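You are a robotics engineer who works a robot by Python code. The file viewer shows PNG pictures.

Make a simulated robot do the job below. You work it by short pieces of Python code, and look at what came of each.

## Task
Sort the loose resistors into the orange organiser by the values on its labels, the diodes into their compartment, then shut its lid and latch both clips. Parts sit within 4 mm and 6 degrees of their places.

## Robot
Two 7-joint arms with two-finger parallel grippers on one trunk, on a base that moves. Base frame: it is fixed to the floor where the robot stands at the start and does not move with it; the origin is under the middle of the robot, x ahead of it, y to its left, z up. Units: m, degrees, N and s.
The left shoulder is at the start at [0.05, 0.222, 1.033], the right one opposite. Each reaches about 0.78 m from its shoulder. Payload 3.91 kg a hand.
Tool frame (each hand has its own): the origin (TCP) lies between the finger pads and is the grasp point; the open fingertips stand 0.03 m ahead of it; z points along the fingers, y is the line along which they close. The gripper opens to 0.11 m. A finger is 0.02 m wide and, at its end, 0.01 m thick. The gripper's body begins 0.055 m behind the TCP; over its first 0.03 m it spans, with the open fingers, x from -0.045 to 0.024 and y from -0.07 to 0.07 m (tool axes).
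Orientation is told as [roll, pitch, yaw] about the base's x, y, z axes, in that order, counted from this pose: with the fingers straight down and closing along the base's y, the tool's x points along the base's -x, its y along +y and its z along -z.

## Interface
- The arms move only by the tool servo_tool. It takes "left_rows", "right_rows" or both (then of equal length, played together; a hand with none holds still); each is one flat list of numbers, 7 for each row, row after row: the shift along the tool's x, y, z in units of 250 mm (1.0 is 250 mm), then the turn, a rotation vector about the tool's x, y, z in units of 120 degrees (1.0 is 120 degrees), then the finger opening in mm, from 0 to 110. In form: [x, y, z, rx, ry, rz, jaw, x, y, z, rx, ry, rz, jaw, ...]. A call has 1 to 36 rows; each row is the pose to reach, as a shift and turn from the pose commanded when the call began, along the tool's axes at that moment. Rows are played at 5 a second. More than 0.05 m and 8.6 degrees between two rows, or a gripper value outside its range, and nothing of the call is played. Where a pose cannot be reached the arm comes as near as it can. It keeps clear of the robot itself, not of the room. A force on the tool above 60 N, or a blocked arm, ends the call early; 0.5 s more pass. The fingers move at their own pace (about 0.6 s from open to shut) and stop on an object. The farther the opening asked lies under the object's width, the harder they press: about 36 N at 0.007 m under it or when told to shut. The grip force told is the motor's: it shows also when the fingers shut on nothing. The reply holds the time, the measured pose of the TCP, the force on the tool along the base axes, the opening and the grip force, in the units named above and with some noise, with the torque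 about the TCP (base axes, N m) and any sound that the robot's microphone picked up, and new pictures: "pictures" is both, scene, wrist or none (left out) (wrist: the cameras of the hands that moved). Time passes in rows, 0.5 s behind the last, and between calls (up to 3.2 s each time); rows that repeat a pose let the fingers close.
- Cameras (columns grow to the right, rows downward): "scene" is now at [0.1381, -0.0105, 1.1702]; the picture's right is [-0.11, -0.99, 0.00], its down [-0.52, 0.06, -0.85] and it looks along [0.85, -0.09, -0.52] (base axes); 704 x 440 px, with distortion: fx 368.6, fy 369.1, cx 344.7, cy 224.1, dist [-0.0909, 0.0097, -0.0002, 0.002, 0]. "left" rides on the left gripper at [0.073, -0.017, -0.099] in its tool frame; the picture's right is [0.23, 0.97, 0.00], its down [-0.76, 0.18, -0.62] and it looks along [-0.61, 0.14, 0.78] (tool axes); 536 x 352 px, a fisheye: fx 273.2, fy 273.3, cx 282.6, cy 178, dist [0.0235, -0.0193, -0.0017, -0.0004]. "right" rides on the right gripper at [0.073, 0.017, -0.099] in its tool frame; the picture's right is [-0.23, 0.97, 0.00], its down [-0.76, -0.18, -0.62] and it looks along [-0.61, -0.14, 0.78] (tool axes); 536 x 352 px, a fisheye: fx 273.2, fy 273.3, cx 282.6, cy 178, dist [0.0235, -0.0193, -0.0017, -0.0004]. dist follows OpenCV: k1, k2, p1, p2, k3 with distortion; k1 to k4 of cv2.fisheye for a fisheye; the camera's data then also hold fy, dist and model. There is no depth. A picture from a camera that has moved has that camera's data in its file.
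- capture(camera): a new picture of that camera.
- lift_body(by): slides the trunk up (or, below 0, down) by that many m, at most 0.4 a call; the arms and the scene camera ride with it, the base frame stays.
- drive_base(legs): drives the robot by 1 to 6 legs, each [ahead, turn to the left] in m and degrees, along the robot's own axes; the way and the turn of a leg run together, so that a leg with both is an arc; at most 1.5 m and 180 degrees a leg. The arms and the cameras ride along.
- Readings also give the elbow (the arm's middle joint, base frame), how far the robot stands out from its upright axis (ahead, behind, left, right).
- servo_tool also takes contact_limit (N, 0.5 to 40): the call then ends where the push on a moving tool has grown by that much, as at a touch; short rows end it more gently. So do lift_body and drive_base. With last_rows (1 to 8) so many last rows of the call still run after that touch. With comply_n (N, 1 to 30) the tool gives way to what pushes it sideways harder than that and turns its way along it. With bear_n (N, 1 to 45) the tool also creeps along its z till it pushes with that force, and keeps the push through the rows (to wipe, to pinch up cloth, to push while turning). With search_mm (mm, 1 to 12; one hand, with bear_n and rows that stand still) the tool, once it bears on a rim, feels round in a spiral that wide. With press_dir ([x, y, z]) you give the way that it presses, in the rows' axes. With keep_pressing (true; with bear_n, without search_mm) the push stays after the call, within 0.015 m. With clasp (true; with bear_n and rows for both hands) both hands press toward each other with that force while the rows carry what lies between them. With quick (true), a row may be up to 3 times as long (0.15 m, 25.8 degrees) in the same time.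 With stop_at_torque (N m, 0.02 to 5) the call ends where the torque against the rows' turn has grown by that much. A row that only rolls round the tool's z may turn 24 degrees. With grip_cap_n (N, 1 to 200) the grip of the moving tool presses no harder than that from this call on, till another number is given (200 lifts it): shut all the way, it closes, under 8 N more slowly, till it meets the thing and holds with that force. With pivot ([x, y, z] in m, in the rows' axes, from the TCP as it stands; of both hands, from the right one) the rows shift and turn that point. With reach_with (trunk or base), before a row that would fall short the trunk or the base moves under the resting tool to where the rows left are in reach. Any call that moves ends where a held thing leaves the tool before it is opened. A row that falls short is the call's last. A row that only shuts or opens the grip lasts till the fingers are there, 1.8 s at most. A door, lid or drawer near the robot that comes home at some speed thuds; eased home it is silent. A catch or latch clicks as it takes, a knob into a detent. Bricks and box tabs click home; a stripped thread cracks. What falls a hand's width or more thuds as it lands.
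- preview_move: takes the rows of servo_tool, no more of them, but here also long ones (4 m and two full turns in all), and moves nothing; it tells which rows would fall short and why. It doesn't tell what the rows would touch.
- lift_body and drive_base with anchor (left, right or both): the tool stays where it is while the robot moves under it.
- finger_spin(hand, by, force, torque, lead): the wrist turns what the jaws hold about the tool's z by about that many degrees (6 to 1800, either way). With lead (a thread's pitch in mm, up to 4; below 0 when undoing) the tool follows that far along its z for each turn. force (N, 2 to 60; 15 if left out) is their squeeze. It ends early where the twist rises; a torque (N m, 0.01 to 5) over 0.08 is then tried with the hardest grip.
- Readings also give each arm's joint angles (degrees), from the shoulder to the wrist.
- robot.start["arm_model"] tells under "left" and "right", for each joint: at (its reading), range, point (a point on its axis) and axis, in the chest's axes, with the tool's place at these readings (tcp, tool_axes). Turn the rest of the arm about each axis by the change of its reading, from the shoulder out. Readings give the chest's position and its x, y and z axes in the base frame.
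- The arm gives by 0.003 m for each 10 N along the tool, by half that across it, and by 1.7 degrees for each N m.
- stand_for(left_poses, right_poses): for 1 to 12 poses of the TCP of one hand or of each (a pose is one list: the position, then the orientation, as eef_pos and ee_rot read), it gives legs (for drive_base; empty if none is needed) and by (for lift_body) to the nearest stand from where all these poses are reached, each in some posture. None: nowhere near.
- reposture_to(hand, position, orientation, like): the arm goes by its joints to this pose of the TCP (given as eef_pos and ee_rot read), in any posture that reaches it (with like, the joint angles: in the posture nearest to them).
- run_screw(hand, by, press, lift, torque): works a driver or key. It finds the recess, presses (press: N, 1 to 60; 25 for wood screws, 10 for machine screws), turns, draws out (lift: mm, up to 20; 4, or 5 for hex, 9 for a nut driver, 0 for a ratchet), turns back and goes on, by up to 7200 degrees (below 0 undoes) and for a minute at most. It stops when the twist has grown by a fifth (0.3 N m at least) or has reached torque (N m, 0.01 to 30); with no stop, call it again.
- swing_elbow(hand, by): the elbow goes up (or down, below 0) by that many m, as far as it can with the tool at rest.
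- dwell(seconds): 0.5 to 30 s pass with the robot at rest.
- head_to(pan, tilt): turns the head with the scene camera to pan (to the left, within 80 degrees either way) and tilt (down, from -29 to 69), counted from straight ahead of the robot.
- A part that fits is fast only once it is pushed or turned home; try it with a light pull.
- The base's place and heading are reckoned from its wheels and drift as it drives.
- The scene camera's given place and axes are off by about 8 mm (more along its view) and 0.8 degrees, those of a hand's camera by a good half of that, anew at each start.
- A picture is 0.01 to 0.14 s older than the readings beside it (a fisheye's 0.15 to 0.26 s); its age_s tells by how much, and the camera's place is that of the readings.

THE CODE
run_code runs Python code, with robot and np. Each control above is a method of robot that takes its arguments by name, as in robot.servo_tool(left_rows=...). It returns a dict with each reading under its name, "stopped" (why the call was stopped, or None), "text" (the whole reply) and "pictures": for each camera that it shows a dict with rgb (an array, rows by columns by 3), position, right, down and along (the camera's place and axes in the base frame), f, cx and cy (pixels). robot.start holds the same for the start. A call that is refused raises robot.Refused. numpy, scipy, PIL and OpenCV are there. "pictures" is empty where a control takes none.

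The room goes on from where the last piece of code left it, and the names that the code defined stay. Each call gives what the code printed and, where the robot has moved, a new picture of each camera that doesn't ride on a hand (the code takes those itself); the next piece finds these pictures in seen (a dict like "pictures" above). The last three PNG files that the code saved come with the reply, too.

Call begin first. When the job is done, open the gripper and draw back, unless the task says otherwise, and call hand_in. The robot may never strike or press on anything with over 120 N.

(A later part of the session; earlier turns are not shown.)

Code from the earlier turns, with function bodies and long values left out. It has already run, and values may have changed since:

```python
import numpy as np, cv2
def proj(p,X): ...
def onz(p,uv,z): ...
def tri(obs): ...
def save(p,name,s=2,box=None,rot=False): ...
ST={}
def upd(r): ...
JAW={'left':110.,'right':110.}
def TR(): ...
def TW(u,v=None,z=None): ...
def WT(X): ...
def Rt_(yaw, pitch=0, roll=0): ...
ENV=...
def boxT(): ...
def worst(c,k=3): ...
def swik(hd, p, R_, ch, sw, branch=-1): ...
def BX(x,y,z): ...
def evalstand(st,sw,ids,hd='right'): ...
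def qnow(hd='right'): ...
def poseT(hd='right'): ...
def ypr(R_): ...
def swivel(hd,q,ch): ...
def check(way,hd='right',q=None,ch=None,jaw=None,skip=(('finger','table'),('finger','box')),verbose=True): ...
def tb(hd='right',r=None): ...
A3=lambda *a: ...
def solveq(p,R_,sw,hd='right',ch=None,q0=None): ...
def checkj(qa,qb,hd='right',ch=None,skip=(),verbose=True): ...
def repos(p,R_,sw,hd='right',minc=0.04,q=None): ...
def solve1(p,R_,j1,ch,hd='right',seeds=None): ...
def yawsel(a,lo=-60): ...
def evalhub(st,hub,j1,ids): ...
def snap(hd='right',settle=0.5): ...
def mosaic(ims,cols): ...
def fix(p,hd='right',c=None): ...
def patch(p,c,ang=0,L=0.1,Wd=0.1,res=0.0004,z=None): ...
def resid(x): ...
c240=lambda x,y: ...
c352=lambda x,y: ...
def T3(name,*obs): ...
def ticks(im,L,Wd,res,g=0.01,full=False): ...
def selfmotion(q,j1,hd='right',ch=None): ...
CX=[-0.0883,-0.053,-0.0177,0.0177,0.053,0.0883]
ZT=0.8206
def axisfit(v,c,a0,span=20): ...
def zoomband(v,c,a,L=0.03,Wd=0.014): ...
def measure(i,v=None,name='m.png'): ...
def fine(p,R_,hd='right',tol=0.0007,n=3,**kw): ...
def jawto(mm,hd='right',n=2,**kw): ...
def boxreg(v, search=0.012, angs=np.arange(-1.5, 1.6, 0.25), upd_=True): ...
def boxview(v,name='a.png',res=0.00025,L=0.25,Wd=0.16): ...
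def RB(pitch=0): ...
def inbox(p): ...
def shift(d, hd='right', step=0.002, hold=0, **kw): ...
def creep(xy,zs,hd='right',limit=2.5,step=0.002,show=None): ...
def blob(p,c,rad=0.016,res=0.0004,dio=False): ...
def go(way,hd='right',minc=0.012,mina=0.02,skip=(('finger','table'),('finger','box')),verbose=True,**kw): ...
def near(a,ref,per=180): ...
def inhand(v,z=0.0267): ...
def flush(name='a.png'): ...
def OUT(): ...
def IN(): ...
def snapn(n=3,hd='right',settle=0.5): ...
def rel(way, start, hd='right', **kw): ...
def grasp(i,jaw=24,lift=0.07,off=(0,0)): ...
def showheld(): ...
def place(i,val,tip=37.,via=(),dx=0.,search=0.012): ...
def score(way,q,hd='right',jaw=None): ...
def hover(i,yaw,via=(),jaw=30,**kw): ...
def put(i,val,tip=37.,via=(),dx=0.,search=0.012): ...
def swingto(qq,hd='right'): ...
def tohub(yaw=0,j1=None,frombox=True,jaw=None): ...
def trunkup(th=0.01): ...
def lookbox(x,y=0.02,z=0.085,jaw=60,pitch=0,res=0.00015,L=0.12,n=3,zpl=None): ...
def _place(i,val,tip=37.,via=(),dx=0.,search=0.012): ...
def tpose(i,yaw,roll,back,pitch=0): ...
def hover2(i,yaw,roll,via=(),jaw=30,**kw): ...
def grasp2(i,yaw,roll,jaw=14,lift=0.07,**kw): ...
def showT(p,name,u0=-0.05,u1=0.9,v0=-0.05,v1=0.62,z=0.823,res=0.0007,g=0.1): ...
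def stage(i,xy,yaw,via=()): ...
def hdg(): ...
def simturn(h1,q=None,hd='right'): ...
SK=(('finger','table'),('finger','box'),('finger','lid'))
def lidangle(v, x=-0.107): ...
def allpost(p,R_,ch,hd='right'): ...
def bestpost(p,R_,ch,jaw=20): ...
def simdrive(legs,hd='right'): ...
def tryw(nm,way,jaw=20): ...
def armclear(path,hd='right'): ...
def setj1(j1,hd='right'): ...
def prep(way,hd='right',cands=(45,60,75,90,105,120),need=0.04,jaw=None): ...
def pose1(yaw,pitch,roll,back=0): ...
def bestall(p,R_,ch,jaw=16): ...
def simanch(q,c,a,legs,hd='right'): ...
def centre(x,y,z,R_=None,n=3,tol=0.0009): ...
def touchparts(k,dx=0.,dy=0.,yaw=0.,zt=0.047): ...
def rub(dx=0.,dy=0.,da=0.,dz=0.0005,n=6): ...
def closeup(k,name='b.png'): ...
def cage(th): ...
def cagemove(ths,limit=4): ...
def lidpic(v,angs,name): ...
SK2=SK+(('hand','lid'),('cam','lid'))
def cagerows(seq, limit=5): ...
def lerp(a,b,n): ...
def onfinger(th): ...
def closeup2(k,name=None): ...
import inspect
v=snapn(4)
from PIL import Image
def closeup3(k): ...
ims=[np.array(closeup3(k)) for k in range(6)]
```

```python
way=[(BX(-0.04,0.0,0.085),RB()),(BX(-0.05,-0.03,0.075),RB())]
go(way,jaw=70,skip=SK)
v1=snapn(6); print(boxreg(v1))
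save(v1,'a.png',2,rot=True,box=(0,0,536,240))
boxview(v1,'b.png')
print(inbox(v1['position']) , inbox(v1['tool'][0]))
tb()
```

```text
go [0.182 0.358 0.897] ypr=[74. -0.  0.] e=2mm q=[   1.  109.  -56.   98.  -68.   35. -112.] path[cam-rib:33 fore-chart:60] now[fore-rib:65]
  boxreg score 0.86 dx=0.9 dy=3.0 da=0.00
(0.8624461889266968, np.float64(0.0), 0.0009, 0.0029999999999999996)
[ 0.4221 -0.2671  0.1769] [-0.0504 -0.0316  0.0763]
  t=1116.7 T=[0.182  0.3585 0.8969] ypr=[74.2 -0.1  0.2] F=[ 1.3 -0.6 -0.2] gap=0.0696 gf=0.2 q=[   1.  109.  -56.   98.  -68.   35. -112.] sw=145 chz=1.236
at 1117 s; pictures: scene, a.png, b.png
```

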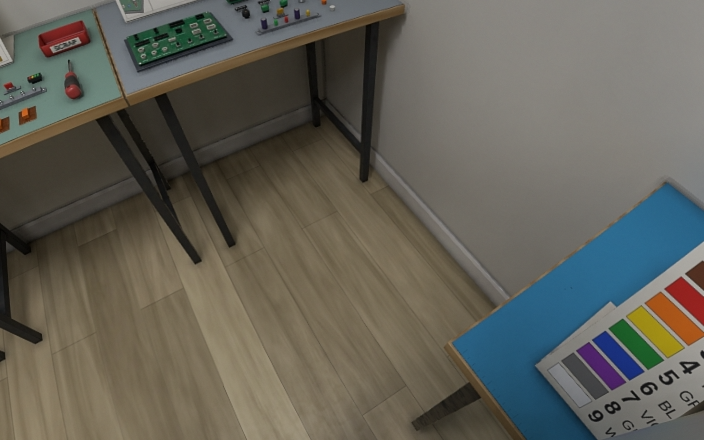

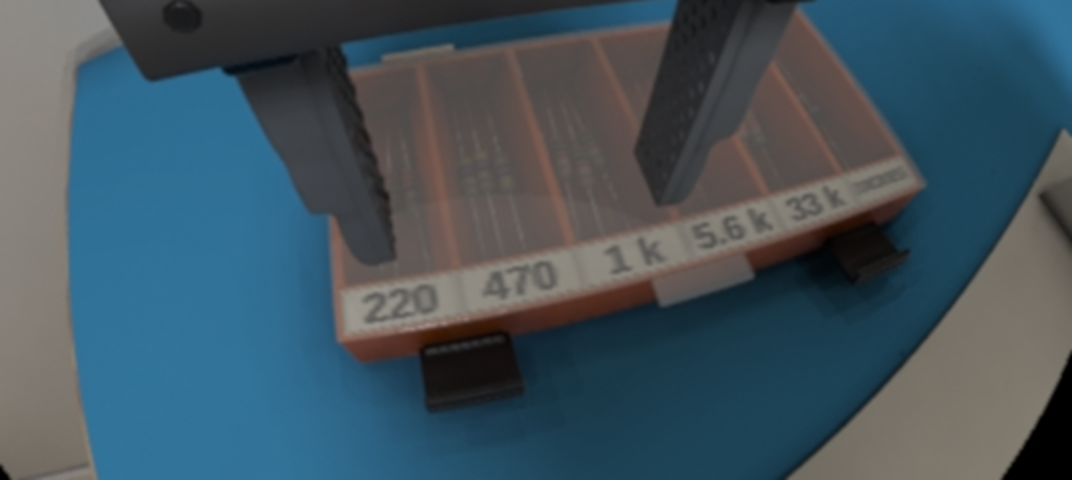

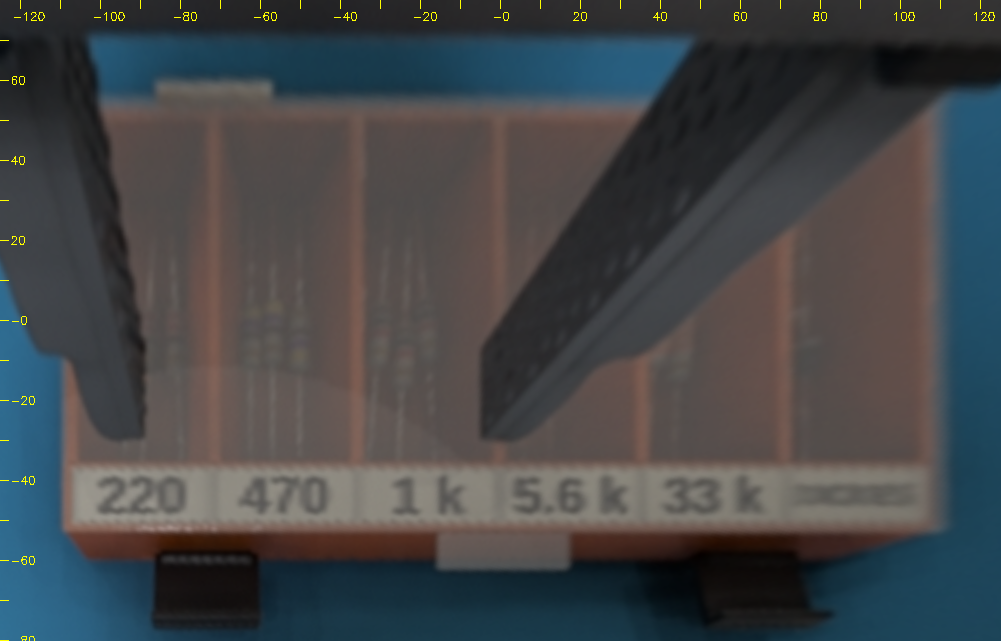

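```python
for pit in (0,-15,-30):
    way=[(BX(-0.06,-0.01,0.10),RB()),(BX(-0.09,-0.02,0.10),Rt_(ENV['box_a']+45)),(BX(-0.11,-0.04,0.09),Rt_(ENV['box_a'])),(BX(-0.13,-0.06,0.06),Rt_(ENV['box_a'],pit))]
    print(pit, check(way,skip=SK))
```

```text
sim q=[-31. 102. -14.  93. -79.  44.  -8.] sw=132 err=0.0000 limit J1:35 | cam-rib:44 fore-chart:59 fore-rib:60 hand-rib:79
0 (array([-31.1099, 101.9466, -14.383 ,  93.4967, -78.9205,  44.1073,  -7.5111]), np.float64(3.415532539763518e-06), 0.043858447415261105, np.float64(34.89008556186799), {('hand', 'wall'): 0.1376844091568744, ('cam', 'wall'): 0.14564682950541077, ('fore', 'wall'): 0.14808221362886254, ('finger', 'wall'): 0.14915053830360536, ('upper', 'wall'): 0.29831859211518674, ('elbow', 'wall'): 0.2507316076702099, ('hand', 'table'): 0.11500007966848591, ('cam', 'table'): 0.14700011692605278, ('fore', 'table'): 0.20500031090857002, ('upper', 'table'): 0.34677349023013065, ('elbow', 'table'): 0.3841347362217156, ('hand', 'chart'): 0.10363181089560602, ('cam', 'chart'): 0.0791524993628005, ('fore', 'chart'): 0.05894473141515273, ('finger', 'chart'): 0.14507040919944988, ('upper', 'chart'): 0.09778856439773273, ('elbow', 'chart'): 0.1075113013078082, ('hand', 'rib'): 0.0790479147742684, ('cam', 'rib'): 0.043858447415261105, ('fore', 'rib'): 0.05992310055957534, ('finger', 'rib'): 0.08937603265730498, ('upper', 'rib'): 0.12338524498681394, ('elbow', 'rib'): 0.15538122688090147, ('hand', 'cap'): 0.5064790883744255, ('cam', 'cap'): 0.5562069302386561, ('fore', 'cap'): 0.501038493466034, ('finger', 'cap'): 0.5114717490916014, ('upper', 'cap'): 0.48799285409781284, ('elbow', 'cap'): 0.49338030228663804, ('hand', 'box'): 0.08925231788122778, ('cam', 'box'): 0.15288930406092693, ('fore', 'box'): 0.18031527177713907, ('upper',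 'box'): 0.36416465968870754, ('elbow', 'box'): 0.3615191381585815, ('hand', 'lid'): 0.08725761332206033, ('cam', 'lid'): 0.1512556937816753, ('fore', 'lid'): 0.17818613546806283, ('upper', 'lid'): 0.36038160283939474, ('elbow', 'lid'): 0.3586037842486535, ('hand', 'bench'): 0.8724917430187359, ('cam', 'bench'): 0.8197489897868531, ('fore', 'bench'): 0.8786093601465956, ('finger', 'bench'): 0.8839084766804669, ('upper', 'bench'): 0.9936372294237292, ('elbow', 'bench'): 1.079245181365788})
  sim q=[-59. 110.  11.  85. -73.  57.  -8.] sw=137 err=0.0000 limit J1:7 | cam-rib:44 fore-chart:67 fore-rib:76 hand-rib:79
-15 (array([-59.2647, 109.742 ,  10.6086,  85.2425, -72.5225,  57.1593,  -7.6569]), np.float64(3.415532539763518e-06), 0.043858447415261105, np.float64(6.735340050697609), {('hand', 'wall'): 0.1376844091568744, ('cam', 'wall'): 0.14564682950541077, ('fore', 'wall'): 0.14808221362886254, ('finger', 'wall'): 0.14915053830360536, ('upper', 'wall'): 0.290243735698229, ('elbow', 'wall'): 0.2410417799698606, ('hand', 'table'): 0.10871224528058698, ('cam', 'table'): 0.12306397460220167, ('fore', 'table'): 0.19853222281704447, ('upper', 'table'): 0.34677349023013065, ('elbow', 'table'): 0.3801334690897465, ('hand', 'chart'): 0.10787277909895762, ('cam', 'chart'): 0.0791524993628005, ('fore', 'chart'): 0.06702481493456797, ('finger', 'chart'): 0.14507040919944988, ('upper', 'chart'): 0.09418290169368515, ('elbow', 'chart'): 0.10496997723652307, ('hand', 'rib'): 0.0790479147742684, ('cam', 'rib'): 0.043858447415261105, ('fore', 'rib'): 0.07644380343741553, ('finger', 'rib'): 0.08937603265730498, ('upper', 'rib'): 0.11634790495755673, ('elbow', 'rib'): 0.13729417925540047, ('hand', 'cap'): 0.5064790883744255, ('cam', 'cap'): 0.5562069302386561, ('fore', 'cap'): 0.501038493466034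, ('finger', 'cap'): 0.5114717490916014, ('upper', 'cap'): 0.49037311777439424, ('elbow', 'cap'): 0.4969122481456531, ('hand', 'box'): 0.09382711829912213, ('cam', 'box'): 0.15163330541048167, ('fore', 'box'): 0.18432348704621643, ('upper', 'box'): 0.3611188957417511, ('elbow', 'box'): 0.35767165893314823, ('hand', 'lid'): 0.0918838533464015, ('cam', 'lid'): 0.15026435138302907, ('fore', 'lid'): 0.1822888319850045, ('upper', 'lid'): 0.3573095111131133, ('elbow', 'lid'): 0.35473066471394243, ('hand', 'bench'): 0.8423087774310009, ('cam', 'bench'): 0.7927682838666154, ('fore', 'bench'): 0.8309363418411045, ('finger', 'bench'): 0.8720593009254662, ('upper', 'bench'): 0.9936372294237292, ('elbow', 'bench'): 1.0272452741832634})
  sim q=[-66. 125.  10.  75. -57.  65. -13.] sw=149 err=0.0608 limit J1:0 | cam-rib:44 fore-chart:73 hand-rib:79 cam-chart:79
-30 (array([-66.    , 124.6857,   9.6556,  74.5294, -56.6192,  64.6331, -13.279 ]), np.float64(0.060791389189747205), 0.043858447415261105, np.float64(0.0), {('hand', 'wall'): 0.1376844091568744, ('cam', 'wall'): 0.13675226428192602, ('fore', 'wall'): 0.14470395430867927, ('finger', 'wall'): 0.14915053830360536, ('upper', 'wall'): 0.2899663772693542, ('elbow', 'wall'): 0.2407089498552109, ('hand', 'table'): 0.11158147772780336, ('cam', 'table'): 0.11627936465708966, ('fore', 'table'): 0.19804649994250195, ('upper', 'table'): 0.34677349023013065, ('elbow', 'table'): 0.3857758427140801, ('hand', 'chart'): 0.10787277909895762, ('cam', 'chart'): 0.0791524993628005, ('fore', 'chart'): 0.07304261702534744, ('finger', 'chart'): 0.14507040919944988, ('upper', 'chart'): 0.09878877388202767, ('elbow', 'chart'): 0.11140123111169117, ('hand', 'rib'): 0.0790479147742684, ('cam', 'rib'): 0.043858447415261105, ('fore', 'rib'): 0.07979394202320224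, ('finger', 'rib'): 0.08937603265730498, ('upper', 'rib'): 0.11677280700718301, ('elbow', 'rib'): 0.13785664650611357, ('hand', 'cap'): 0.5064790883744255, ('cam', 'cap'): 0.5562069302386561, ('fore', 'cap'): 0.501038493466034, ('finger', 'cap'): 0.5114717490916014, ('upper', 'cap'): 0.49037311777439424, ('elbow', 'cap'): 0.4969122481456531, ('hand', 'box'): 0.10129864100679783, ('cam', 'box'): 0.15106190625969662, ('fore', 'box'): 0.19024899777381898, ('upper', 'box'): 0.3681878284307484, ('elbow', 'box'): 0.36495770762030777, ('hand', 'lid'): 0.09936332490362626, ('cam', 'lid'): 0.14976700331050355, ('fore', 'lid'): 0.1883866067724601, ('upper', 'lid'): 0.3642339590858384, ('elbow', 'lid'): 0.3618171693803619, ('hand', 'bench'): 0.7926908255285201, ('cam', 'bench'): 0.7523613064470849, ('fore', 'bench'): 0.7774109077528341, ('finger', 'bench'): 0.8368913062748856, ('upper', 'bench'): 0.9678137479806823, ('elbow', 'bench'): 0.9630055434298401})
at 1117 s; pictures: none, as the robot has not moved
```

```python
way=[(BX(-0.06,-0.01,0.10),RB()),(BX(-0.09,-0.02,0.10),Rt_(ENV['box_a']+45)),(BX(-0.11,-0.04,0.09),Rt_(ENV['box_a'])),(BX(-0.125,-0.07,0.068),Rt_(ENV['box_a']))]
go(way,jaw=100,skip=SK)
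v2=snapn(8)
save(v2,'a.png',2)
print(inbox(WT(v2['position'])) if 'WT' in globals() else None, inbox(v2['tool'][0]))
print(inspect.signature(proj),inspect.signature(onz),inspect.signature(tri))
```

```text
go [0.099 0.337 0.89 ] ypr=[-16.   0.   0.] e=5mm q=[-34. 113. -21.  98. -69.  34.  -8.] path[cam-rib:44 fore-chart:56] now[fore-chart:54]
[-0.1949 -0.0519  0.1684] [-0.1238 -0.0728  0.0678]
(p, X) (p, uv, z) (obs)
at 1121 s; pictures: scene, a.png
```

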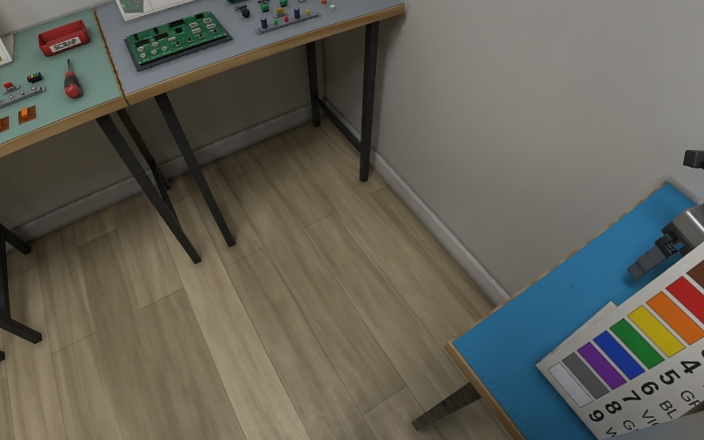

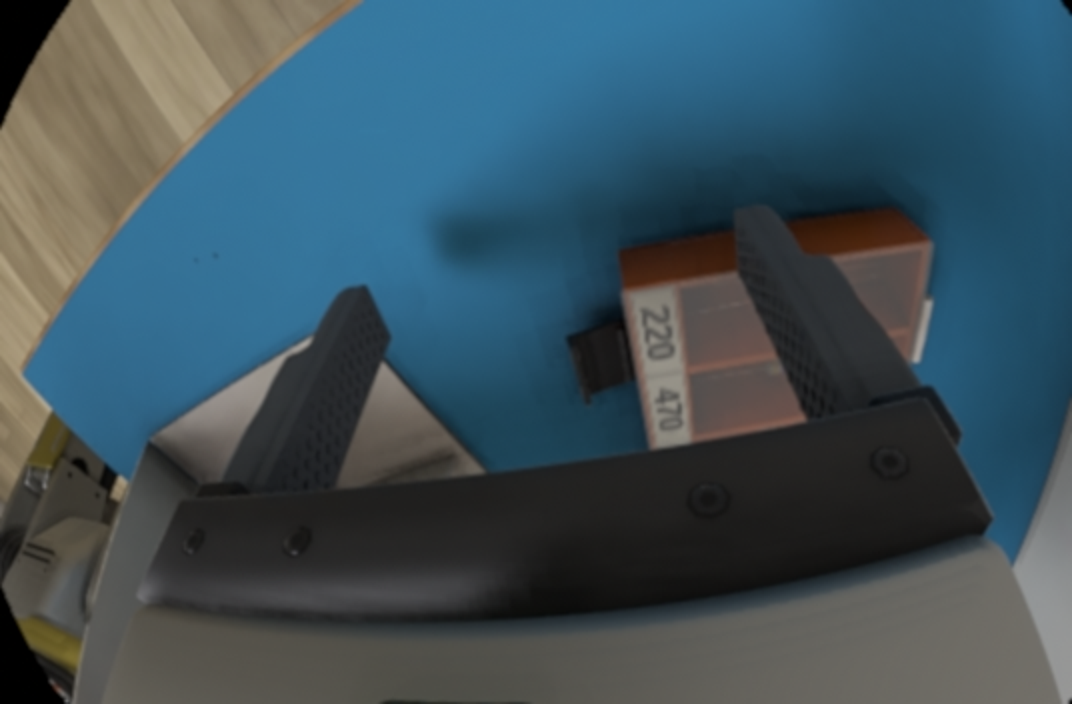

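```python
go([(BX(-0.133,-0.075,0.062),Rt_(ENV['box_a'])),(BX(-0.133,-0.075,0.042),Rt_(ENV['box_a']))],jaw=100,skip=SK,contact_limit=3)
v3=snapn(10)
import cv2
from PIL import ImageDraw
def sideview(v,x,y0=-0.10,y1=-0.03,z0=-0.01,z1=0.05,res=0.0001,gam=0.55):
    ys=np.arange(y0,y1,res); zs=np.arange(z1,z0,-res)
    Y,Z=np.meshgrid(ys,zs)
    o,Rb=boxT()[0],boxT()[1]
    P0=BX(x,0,0); ey=BX(x,1,0)-P0; ez=BX(x,0,1)-P0
    P=P0+Y[...,None]*ey+Z[...,None]*ez
    Pw=np.array([TW(p) for p in (P0,P0+ey,P0+ez)])
    W=Pw[0]+Y[...,None]*(Pw[1]-Pw[0])+Z[...,None]*(Pw[2]-Pw[0])
    uv=proj(v,W.reshape(-1,3)).reshape(Y.shape+(2,)).astype(np.float32)
    im=cv2.remap(np.asarray(v['rgb']).astype(np.float32),uv[...,0],uv[...,1],cv2.INTER_CUBIC)
    im=(np.clip(im/200,0,1)**gam*255).astype(np.uint8)
    I=Image.fromarray(im); d=ImageDraw.Draw(I)
    for y in np.arange(np.ceil(y0/0.005)*0.005,y1,0.005):
        px=(y-y0)/res; d.line([(px,0),(px,8)],fill='yellow'); d.text((px-8,10),'%d'%round(y*1000),fill='yellow')
    for z in np.arange(np.ceil(z0/0.005)*0.005,z1,0.005):
        py=(z1-z)/res; d.line([(0,py),(8,py)],fill='yellow'); d.text((10,py-5),'%d'%round(z*1000),fill='yellow')
    return I
A=sideview(v3,-0.083); B=sideview(v3,-0.107)
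Image.fromarray(np.hstack([np.array(A),np.array(B)])).save('b.png')
save(v3,'a.png',2)
print(inbox(WT(v3['position'])))
```

```text
go [0.091 0.34  0.862] ypr=[-16.  -0.   0.] e=1mm q=[-46. 110. -10.  94. -71.  33.  -6.] path[fore-chart:49 fore-rib:55] now[fore-chart:50]
[-0.2037 -0.0533  0.1426]
at 1123 s; pictures: scene, b.png, a.png
```

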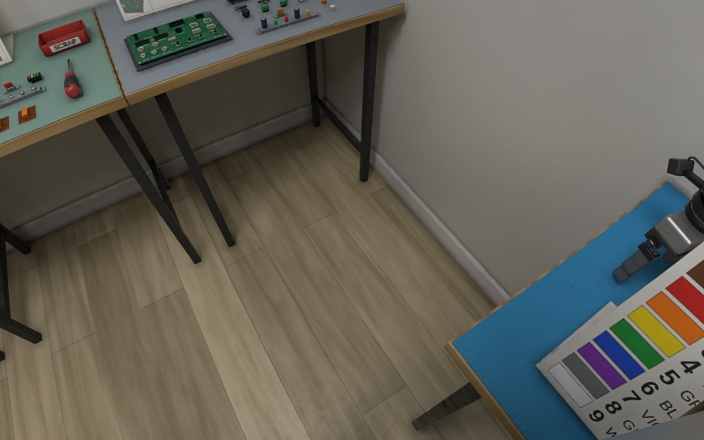

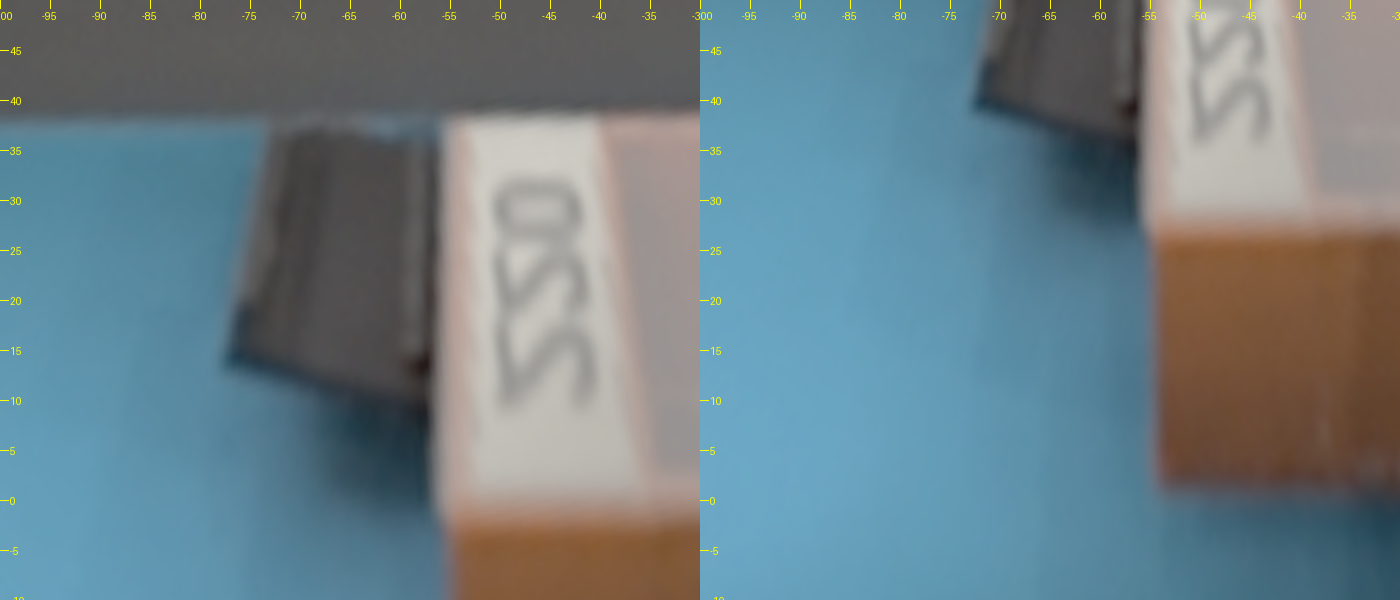

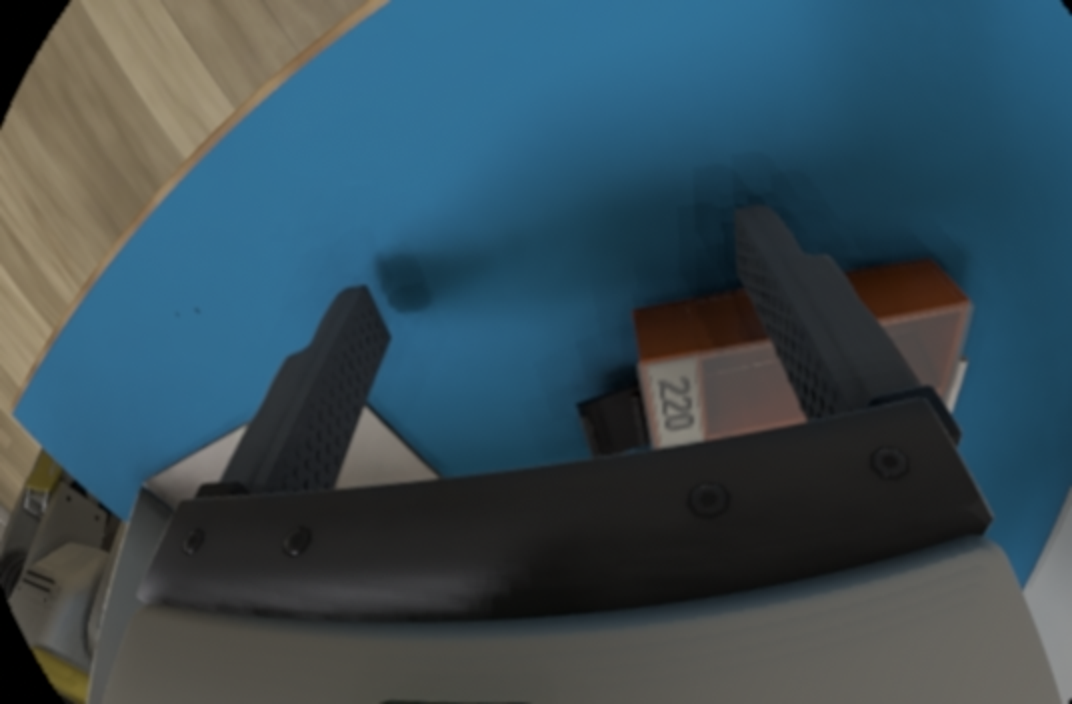

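```python
HY,HZ=-0.0555,0.0125
def tcp_for(x,y,z,R_,g=(-0.004,0,0.023)):
    return BX(x,y,z)-R_@np.array(g)
def arcpt(th,r=0.018): return HY-r*np.sin(np.radians(th)),HZ+r*np.cos(np.radians(th))
way=[(BX(-0.133,-0.075,0.07),Rt_(ENV['box_a'])),(BX(-0.11,-0.04,0.09),Rt_(ENV['box_a'])),(BX(-0.09,-0.02,0.10),Rt_(ENV['box_a']+45)),(BX(-0.0713,-0.02,0.10),RB())]
go(way,jaw=50,skip=SK)
for pit in (0,10,20):
    R_=RB(pit); y,z=arcpt(77)
    w=[(tcp_for(-0.0713,y,z+0.035,R_),R_),(tcp_for(-0.0713,y,z,R_),R_)]
    print(pit); _=check(w,skip=SK)
```

```text
go [0.164 0.377 0.919] ypr=[74.  0. -0.] e=3mm q=[   1.  109.  -50.   94.  -66.   42. -114.] path[fore-chart:53 cam-rib:58] now[fore-chart:86]
0
  sim q=[ -9. 103. -45. 102. -84.  35. -94.] sw=140 err=0.0000 limit J2:37 | fore-rib:24 fore-chart:31 cam-chart:42 cam-rib:42
10
  sim q=[  -0.   99.  -51.   93.  -65.   43. -116.] sw=136 err=0.0000 limit J2:39 | cam-rib:44 fore-rib:49 fore-chart:49 cam-chart:57
20
  sim q=[   4.   95.  -52.   83.  -53.   54. -129.] sw=133 err=0.0000 limit J2:39 | fore-chart:48 cam-rib:54 hand-lid:56 hand-box:58
at 1127 s; pictures: scene
```

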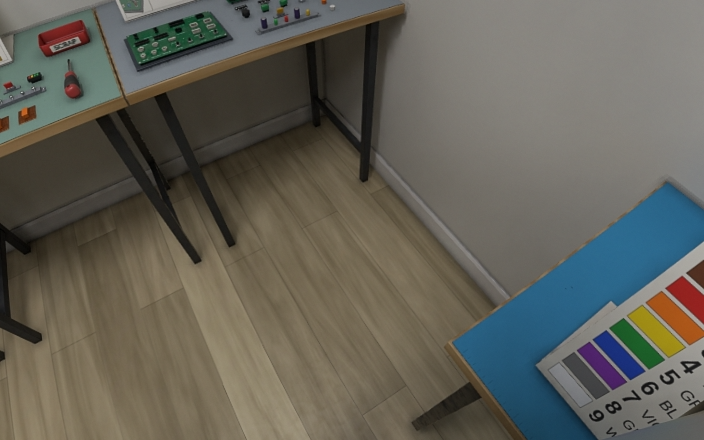

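```python
RC=RB(20); XC=-0.0713
y,z=arcpt(77)
go([(tcp_for(XC,y,z+0.05,RC),RC),(tcp_for(XC,y,z+0.028,RC),RC)],jaw=44,skip=SK)
v4=snapn(8); print(boxreg(v4,upd_=False))
def overlay(v,xc,th,name,s=5,off=(0,0,0),half=(110,70)):
    off=np.array(off)
    def P(x,y,z): return proj(v,np.array([TW(BX(x+off[0],y+off[1],z+off[2]))]))[0]
    c=P(xc,-0.06,0.02)
    x0,y0=int(c[0]-half[0]),int(max(0,c[1]-half[1]))
    im=np.asarray(v['rgb']).astype(np.float32)[y0:y0+2*half[1],x0:x0+2*half[0]]
    im=cv2.resize(im,None,fx=s,fy=s,interpolation=cv2.INTER_CUBIC)
    im=(np.clip(im/200,0,1)**0.65*255).astype(np.uint8)
    I=Image.fromarray(im); d=ImageDraw.Draw(I)
    def dot(p,col):
        q=(P(*p)-[x0,y0]+0.5)*s; d.ellipse([q[0]-2,q[1]-2,q[0]+2,q[1]+2],fill=col)
    t=np.radians(th)
    for sx in (-0.014,0.014):
        dot((xc+sx,HY,HZ),'red'); dot((xc+sx,HY-0.0205*np.sin(t),HZ+0.0205*np.cos(t)),'yellow')
        dot((xc+sx,HY-0.0205*np.sin(t)+0.005*np.cos(t),HZ+0.0205*np.cos(t)+0.005*np.sin(t)),'lime')
    for x in (-0.107,-0.0707,-0.0353,0,0.0353,0.0707,0.107):
        dot((x,-0.052,0),'cyan'); dot((x,-0.052,0.026),'cyan')
    I=I.rotate(180); I.save(name); return I
overlay(v4,XC,77,'a.png')
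save(v4,'b.png',2,rot=True,box=(0,0,536,240))
```

```text
go [0.151 0.326 0.89 ] ypr=[74. 20.  1.] e=3mm q=[   6.  100.  -54.   87.  -49.   54. -130.] path[cam-rib:54 finger-rib:61] now[fore-chart:71]
  boxreg score 0.38 dx=0.3 dy=-1.5 da=0.00
(0.381926953792572, np.float64(0.0), 0.0003, -0.0014999999999999998)
Traceback (most recent call last):
  File "code134", line 23, in <module>
    overlay(v4,XC,77,'a.png')
    ~~~~~~~^^^^^^^^^^^^^^^^^^
  File "code134", line 9, in overlay
    x0,y0=int(c[0]-half[0]),int(max(0,c[1]-half[1]))
              ~^^^
IndexError: invalid index to scalar variable.
at 1129 s; pictures: scene
```

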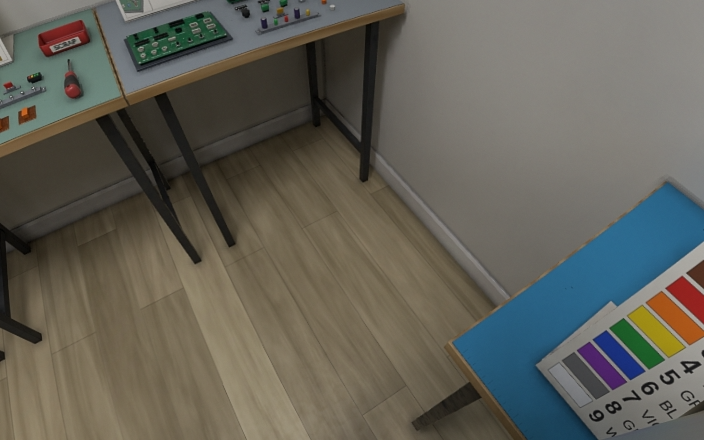

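```python
def overlay(v,xc,th,name,s=5,off=(0,0,0),half=(110,70),dots=True):
    off=np.array(off)
    def P(x,y,z): return np.ravel(proj(v,TW(BX(x+off[0],y+off[1],z+off[2]))))
    c=P(xc,-0.06,0.02)
    x0,y0=int(c[0]-half[0]),int(max(0,c[1]-half[1]))
    im=np.asarray(v['rgb']).astype(np.float32)[y0:y0+2*half[1],x0:x0+2*half[0]]
    im=cv2.resize(im,None,fx=s,fy=s,interpolation=cv2.INTER_CUBIC)
    im=(np.clip(im/200,0,1)**0.65*255).astype(np.uint8)
    I=Image.fromarray(im); d=ImageDraw.Draw(I)
    def dot(p,col):
        if not dots: return
        q=(P(*p)-[x0,y0]+0.5)*s; d.ellipse([q[0]-2,q[1]-2,q[0]+2,q[1]+2],fill=col)
    t=np.radians(th)
    for sx in (-0.014,0.014):
        dot((xc+sx,HY,HZ),'red'); dot((xc+sx,HY-0.0205*np.sin(t),HZ+0.0205*np.cos(t)),'yellow')
        dot((xc+sx,HY-0.0205*np.sin(t)+0.005*np.cos(t),HZ+0.0205*np.cos(t)+0.005*np.sin(t)),'lime')
    for x in (-0.107,-0.0707,-0.0353,0,0.0353,0.0707,0.107):
        dot((x,-0.052,0),'cyan'); dot((x,-0.052,0.026),'cyan')
    I=I.rotate(180); I.save(name); return I
overlay(v4,XC,77,'a.png')
save(v4,'b.png',2,rot=True,box=(0,0,536,240))
print(inbox(WT(v4['position'])),inbox(v4['tool'][0]+v4['tool'][1]@[-0.004,0,0.023]))
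```

```text
[-0.0914 -0.1039  0.1891] [-0.0717 -0.0751  0.0472]
at 1129 s; pictures: a.png, b.png
```

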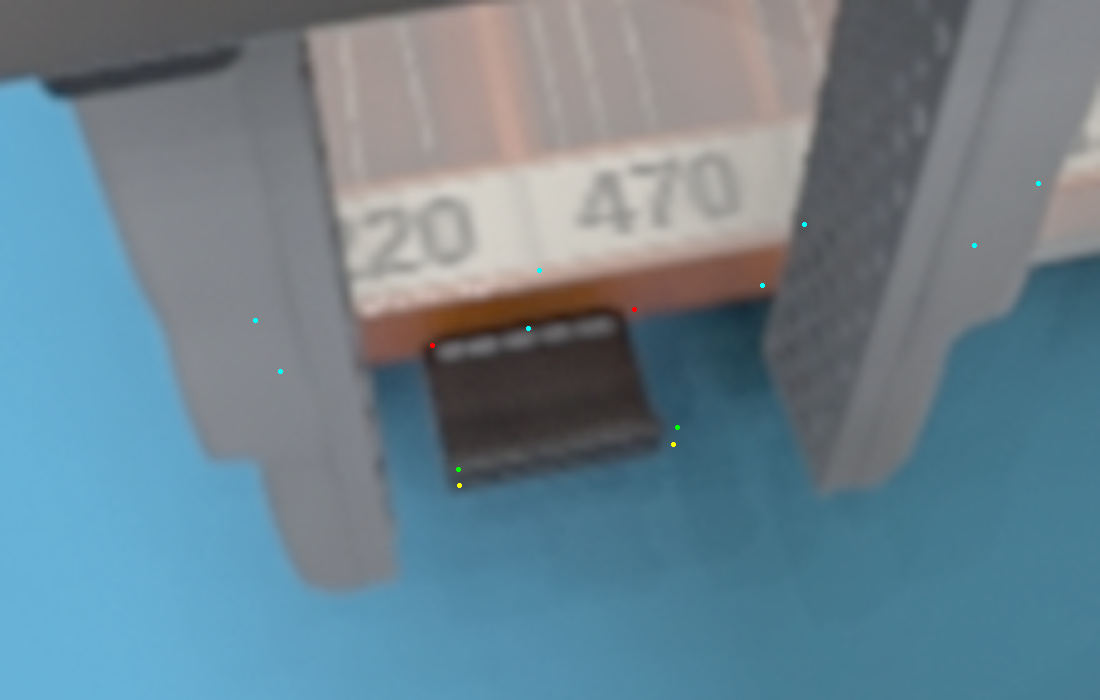

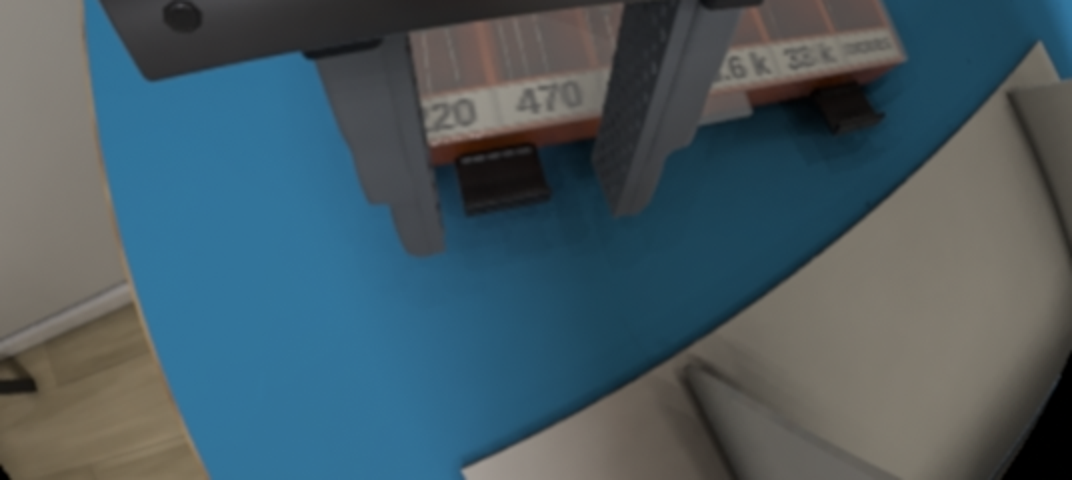

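```python
def bshift(dx,dy,dz,**kw): return shift(boxT()[1]@np.array([dx,dy,dz]),**kw)
def Gnow(v=None):
    p,R_=poseT() if v is None else v['tool']
    return inbox(p+R_@np.array([-0.004,0,0.023]))
r=bshift(-0.0012,0.001,-0.029,step=0.003,contact_limit=3)
tb()
v5=snapn(6); overlay(v5,XC-0.0015,77,'a.png'); print(Gnow(v5))
```

```text
t=1131.2 T=[0.1497 0.3296 0.8605] ypr=[74.5 19.8  0.5] F=[ 0.5 -0.6  0.2] gap=0.0436 gf=0.0 q=[   6.   95.  -54.   83.  -53.   54. -130.] sw=133 chz=1.234 
[-0.0738 -0.0727  0.0167]
at 1132 s; pictures: scene, a.png
```

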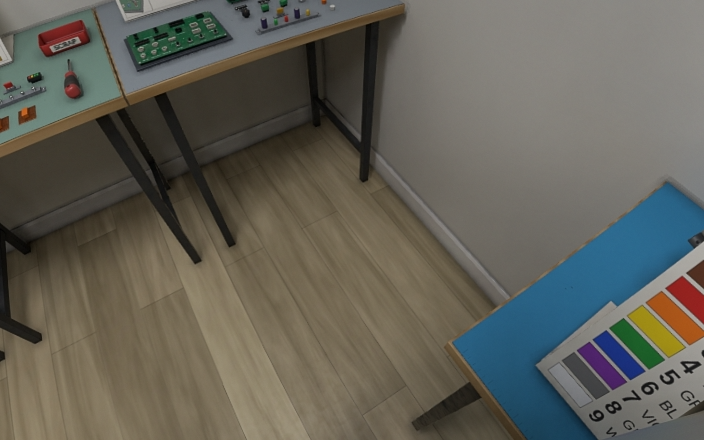

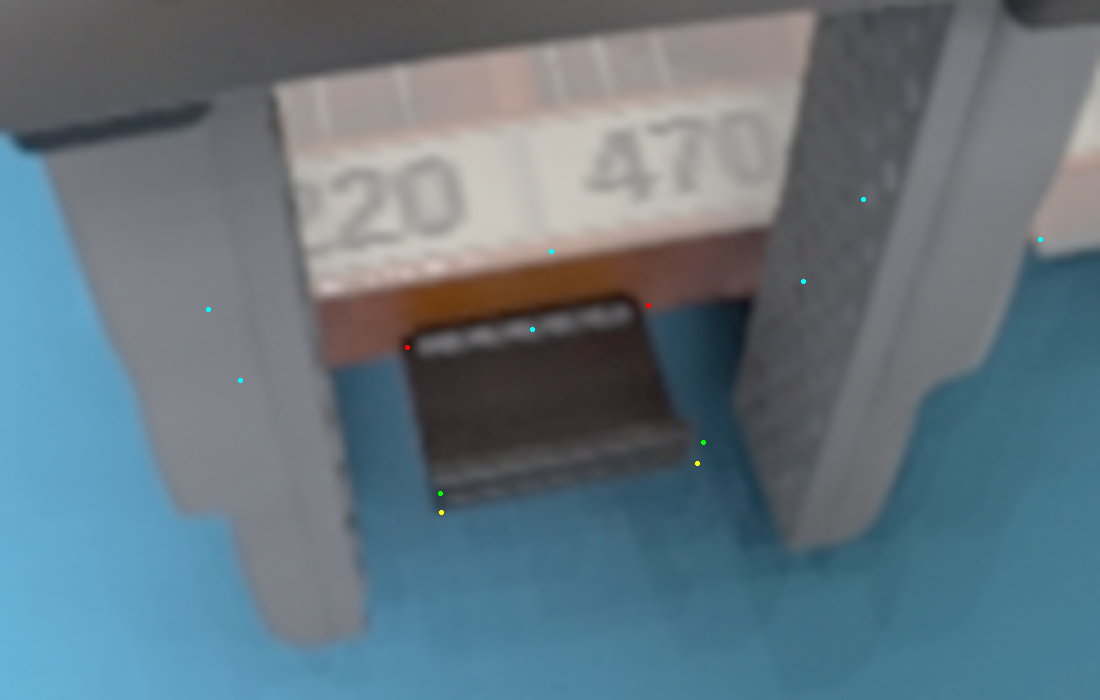

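```python
r=jawto(33,n=3); tb('right',r)
r=jawto(18,n=8,grip_cap_n=4); tb('right',r)
v6=snapn(4); overlay(v6,XC-0.0015,77,'a.png'); print(Gnow(v6)); tb()
```

```text
t=1132.7 T=[0.1497 0.3291 0.8604] ypr=[74.2 19.8  0.1] F=[-0.4  0.  -1.1] gap=0.0327 gf=0.0 q=[   6.   95.  -53.   83.  -53.   54. -129.] sw=132 chz=1.234 
   > stops so far: 2
  t=1135.1 T=[0.1497 0.3292 0.8605] ypr=[74.2 19.8  0.1] F=[-0.3 -0.6  0.3] gap=0.0277 gf=4.1 q=[   6.   95.  -53.   83.  -53.   54. -129.] sw=132 chz=1.234 
   > stops so far: 2
[-0.0735 -0.0726  0.0169]
  t=1135.6 T=[0.1497 0.3292 0.8605] ypr=[74.2 19.8  0.1] F=[-0.6  0.  -0.3] gap=0.0277 gf=4.2 q=[   6.   95.  -53.   83.  -53.   54. -129.] sw=132 chz=1.234
at 1136 s; pictures: scene, a.png
```

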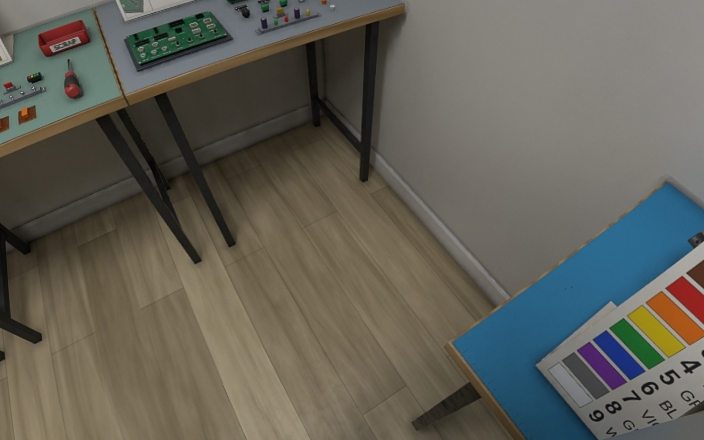

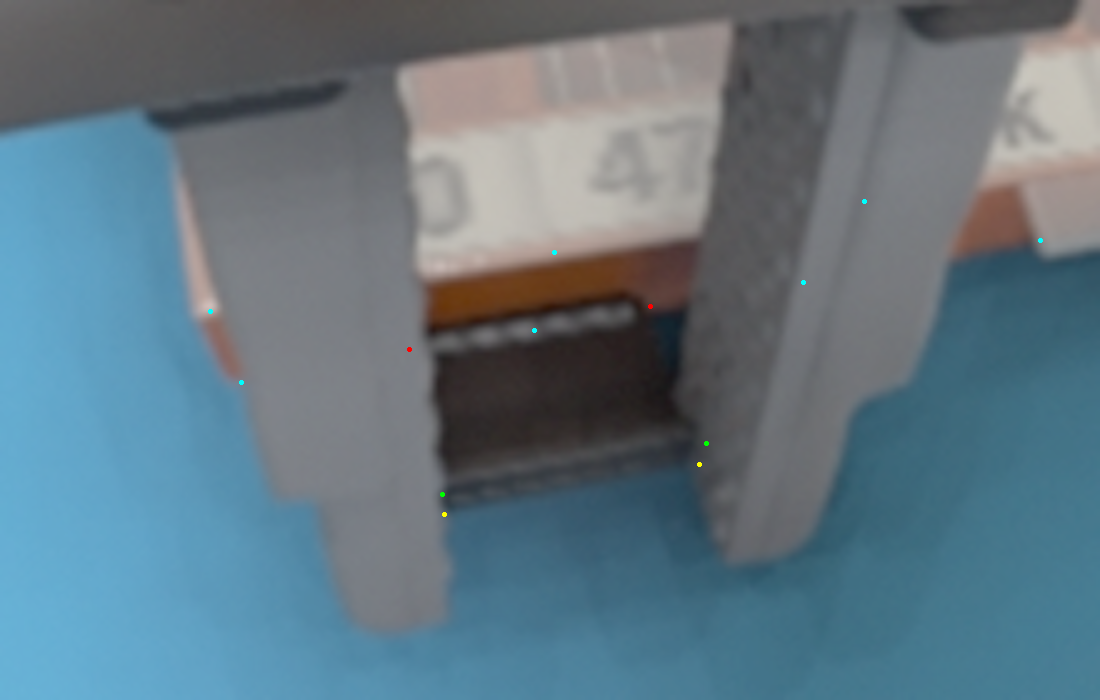

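```python
def brows(pts,jaw=None,hd='right'):
    # pts: offsets in the box frame from the present commanded pose
    R_=poseT(hd)[1]; rows=[]
    for p in pts:
        d=R_.T@(boxT()[1]@np.array(p,float))
        rows+=list(d/0.25)+[0,0,0,JAW[hd] if jaw is None else jaw]
    return [float(a) for a in rows]
def arc(t0,t1,r=0.018,dt=3,**kw):
    n=max(1,int(round(abs(t1-t0)/dt))); y0,z0=arcpt(t0,r)
    pts=[(0,arcpt(t,r)[0]-y0,arcpt(t,r)[1]-z0) for t in np.linspace(t0,t1,n+1)[1:]]
    res=upd(robot.servo_tool(right_rows=brows(pts),**kw)); tb('right',res); return res
r=arc(77,50,contact_limit=4)
v7=snapn(4); overlay(v7,XC-0.0015,50,'a.png'); print(Gnow(v7))
save(v7,'b.png',2,rot=True,box=(0,0,536,240))
```

```text
t=1137.7 T=[0.1522 0.3322 0.8675] ypr=[74.1 19.9  0.1] F=[-0.2 -0.4 -1.4] gap=0.0281 gf=4.7 q=[   6.   96.  -53.   82.  -52.   55. -130.] sw=133 chz=1.234 
   > stops so far: 2
[-0.072 -0.069  0.024]
at 1138 s; pictures: scene, a.png, b.png
```

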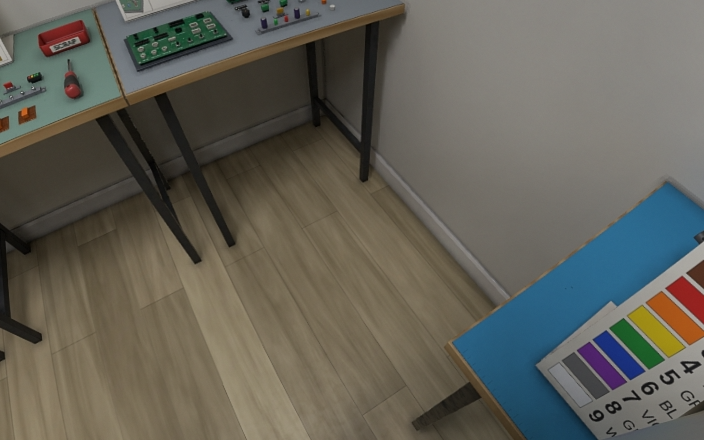

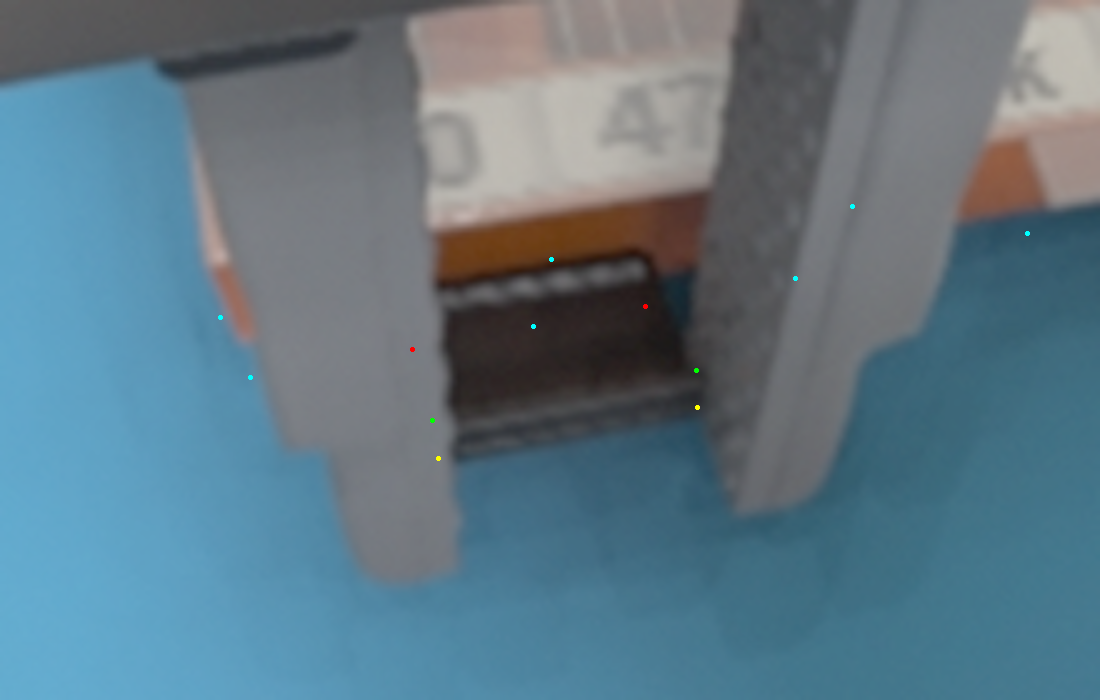

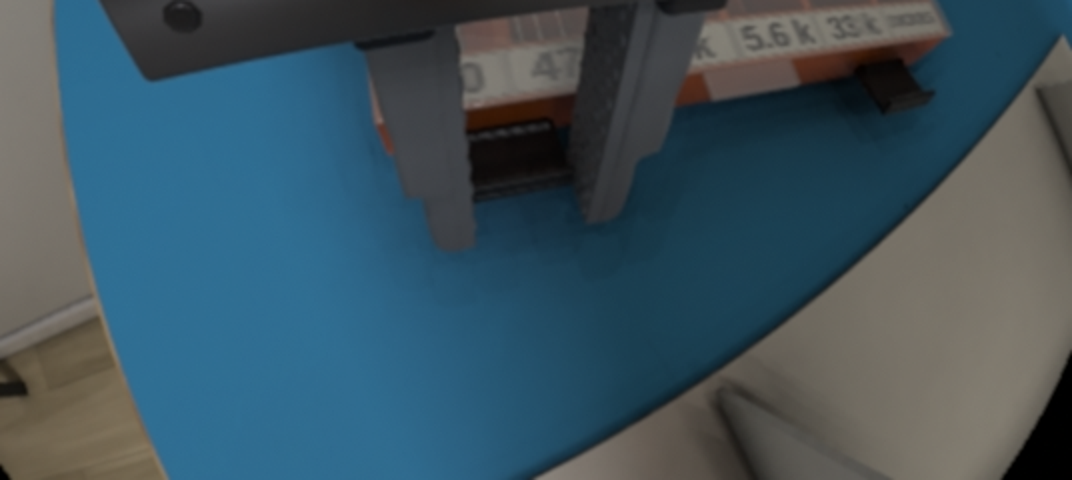

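```python
r=arc(50,77,dt=2)
r=jawto(40,n=5); tb('right',r)
v8=snapn(6); overlay(v8,XC-0.0015,77,'a.png'); print(Gnow(v8))
save(v8,'b.png',2,rot=True,box=(0,0,536,240))
```

```text
t=1141.1 T=[0.1511 0.3278 0.8623] ypr=[74.3 19.9  0.1] F=[0.2 0.7 2.2] gap=0.0277 gf=4.2 q=[   6.   95.  -53.   83.  -53.   54. -129.] sw=132 chz=1.234 
   > stops so far: 2
  t=1142.5 T=[0.1507 0.3291 0.8607] ypr=[74.3 19.9  0.1] F=[0.1 0.1 0.4] gap=0.04 gf=0.1 q=[   6.   95.  -53.   83.  -53.   54. -129.] sw=133 chz=1.234 
   > stops so far: 2
[-0.0726 -0.0724  0.0172]
at 1143 s; pictures: scene, a.png, b.png
```

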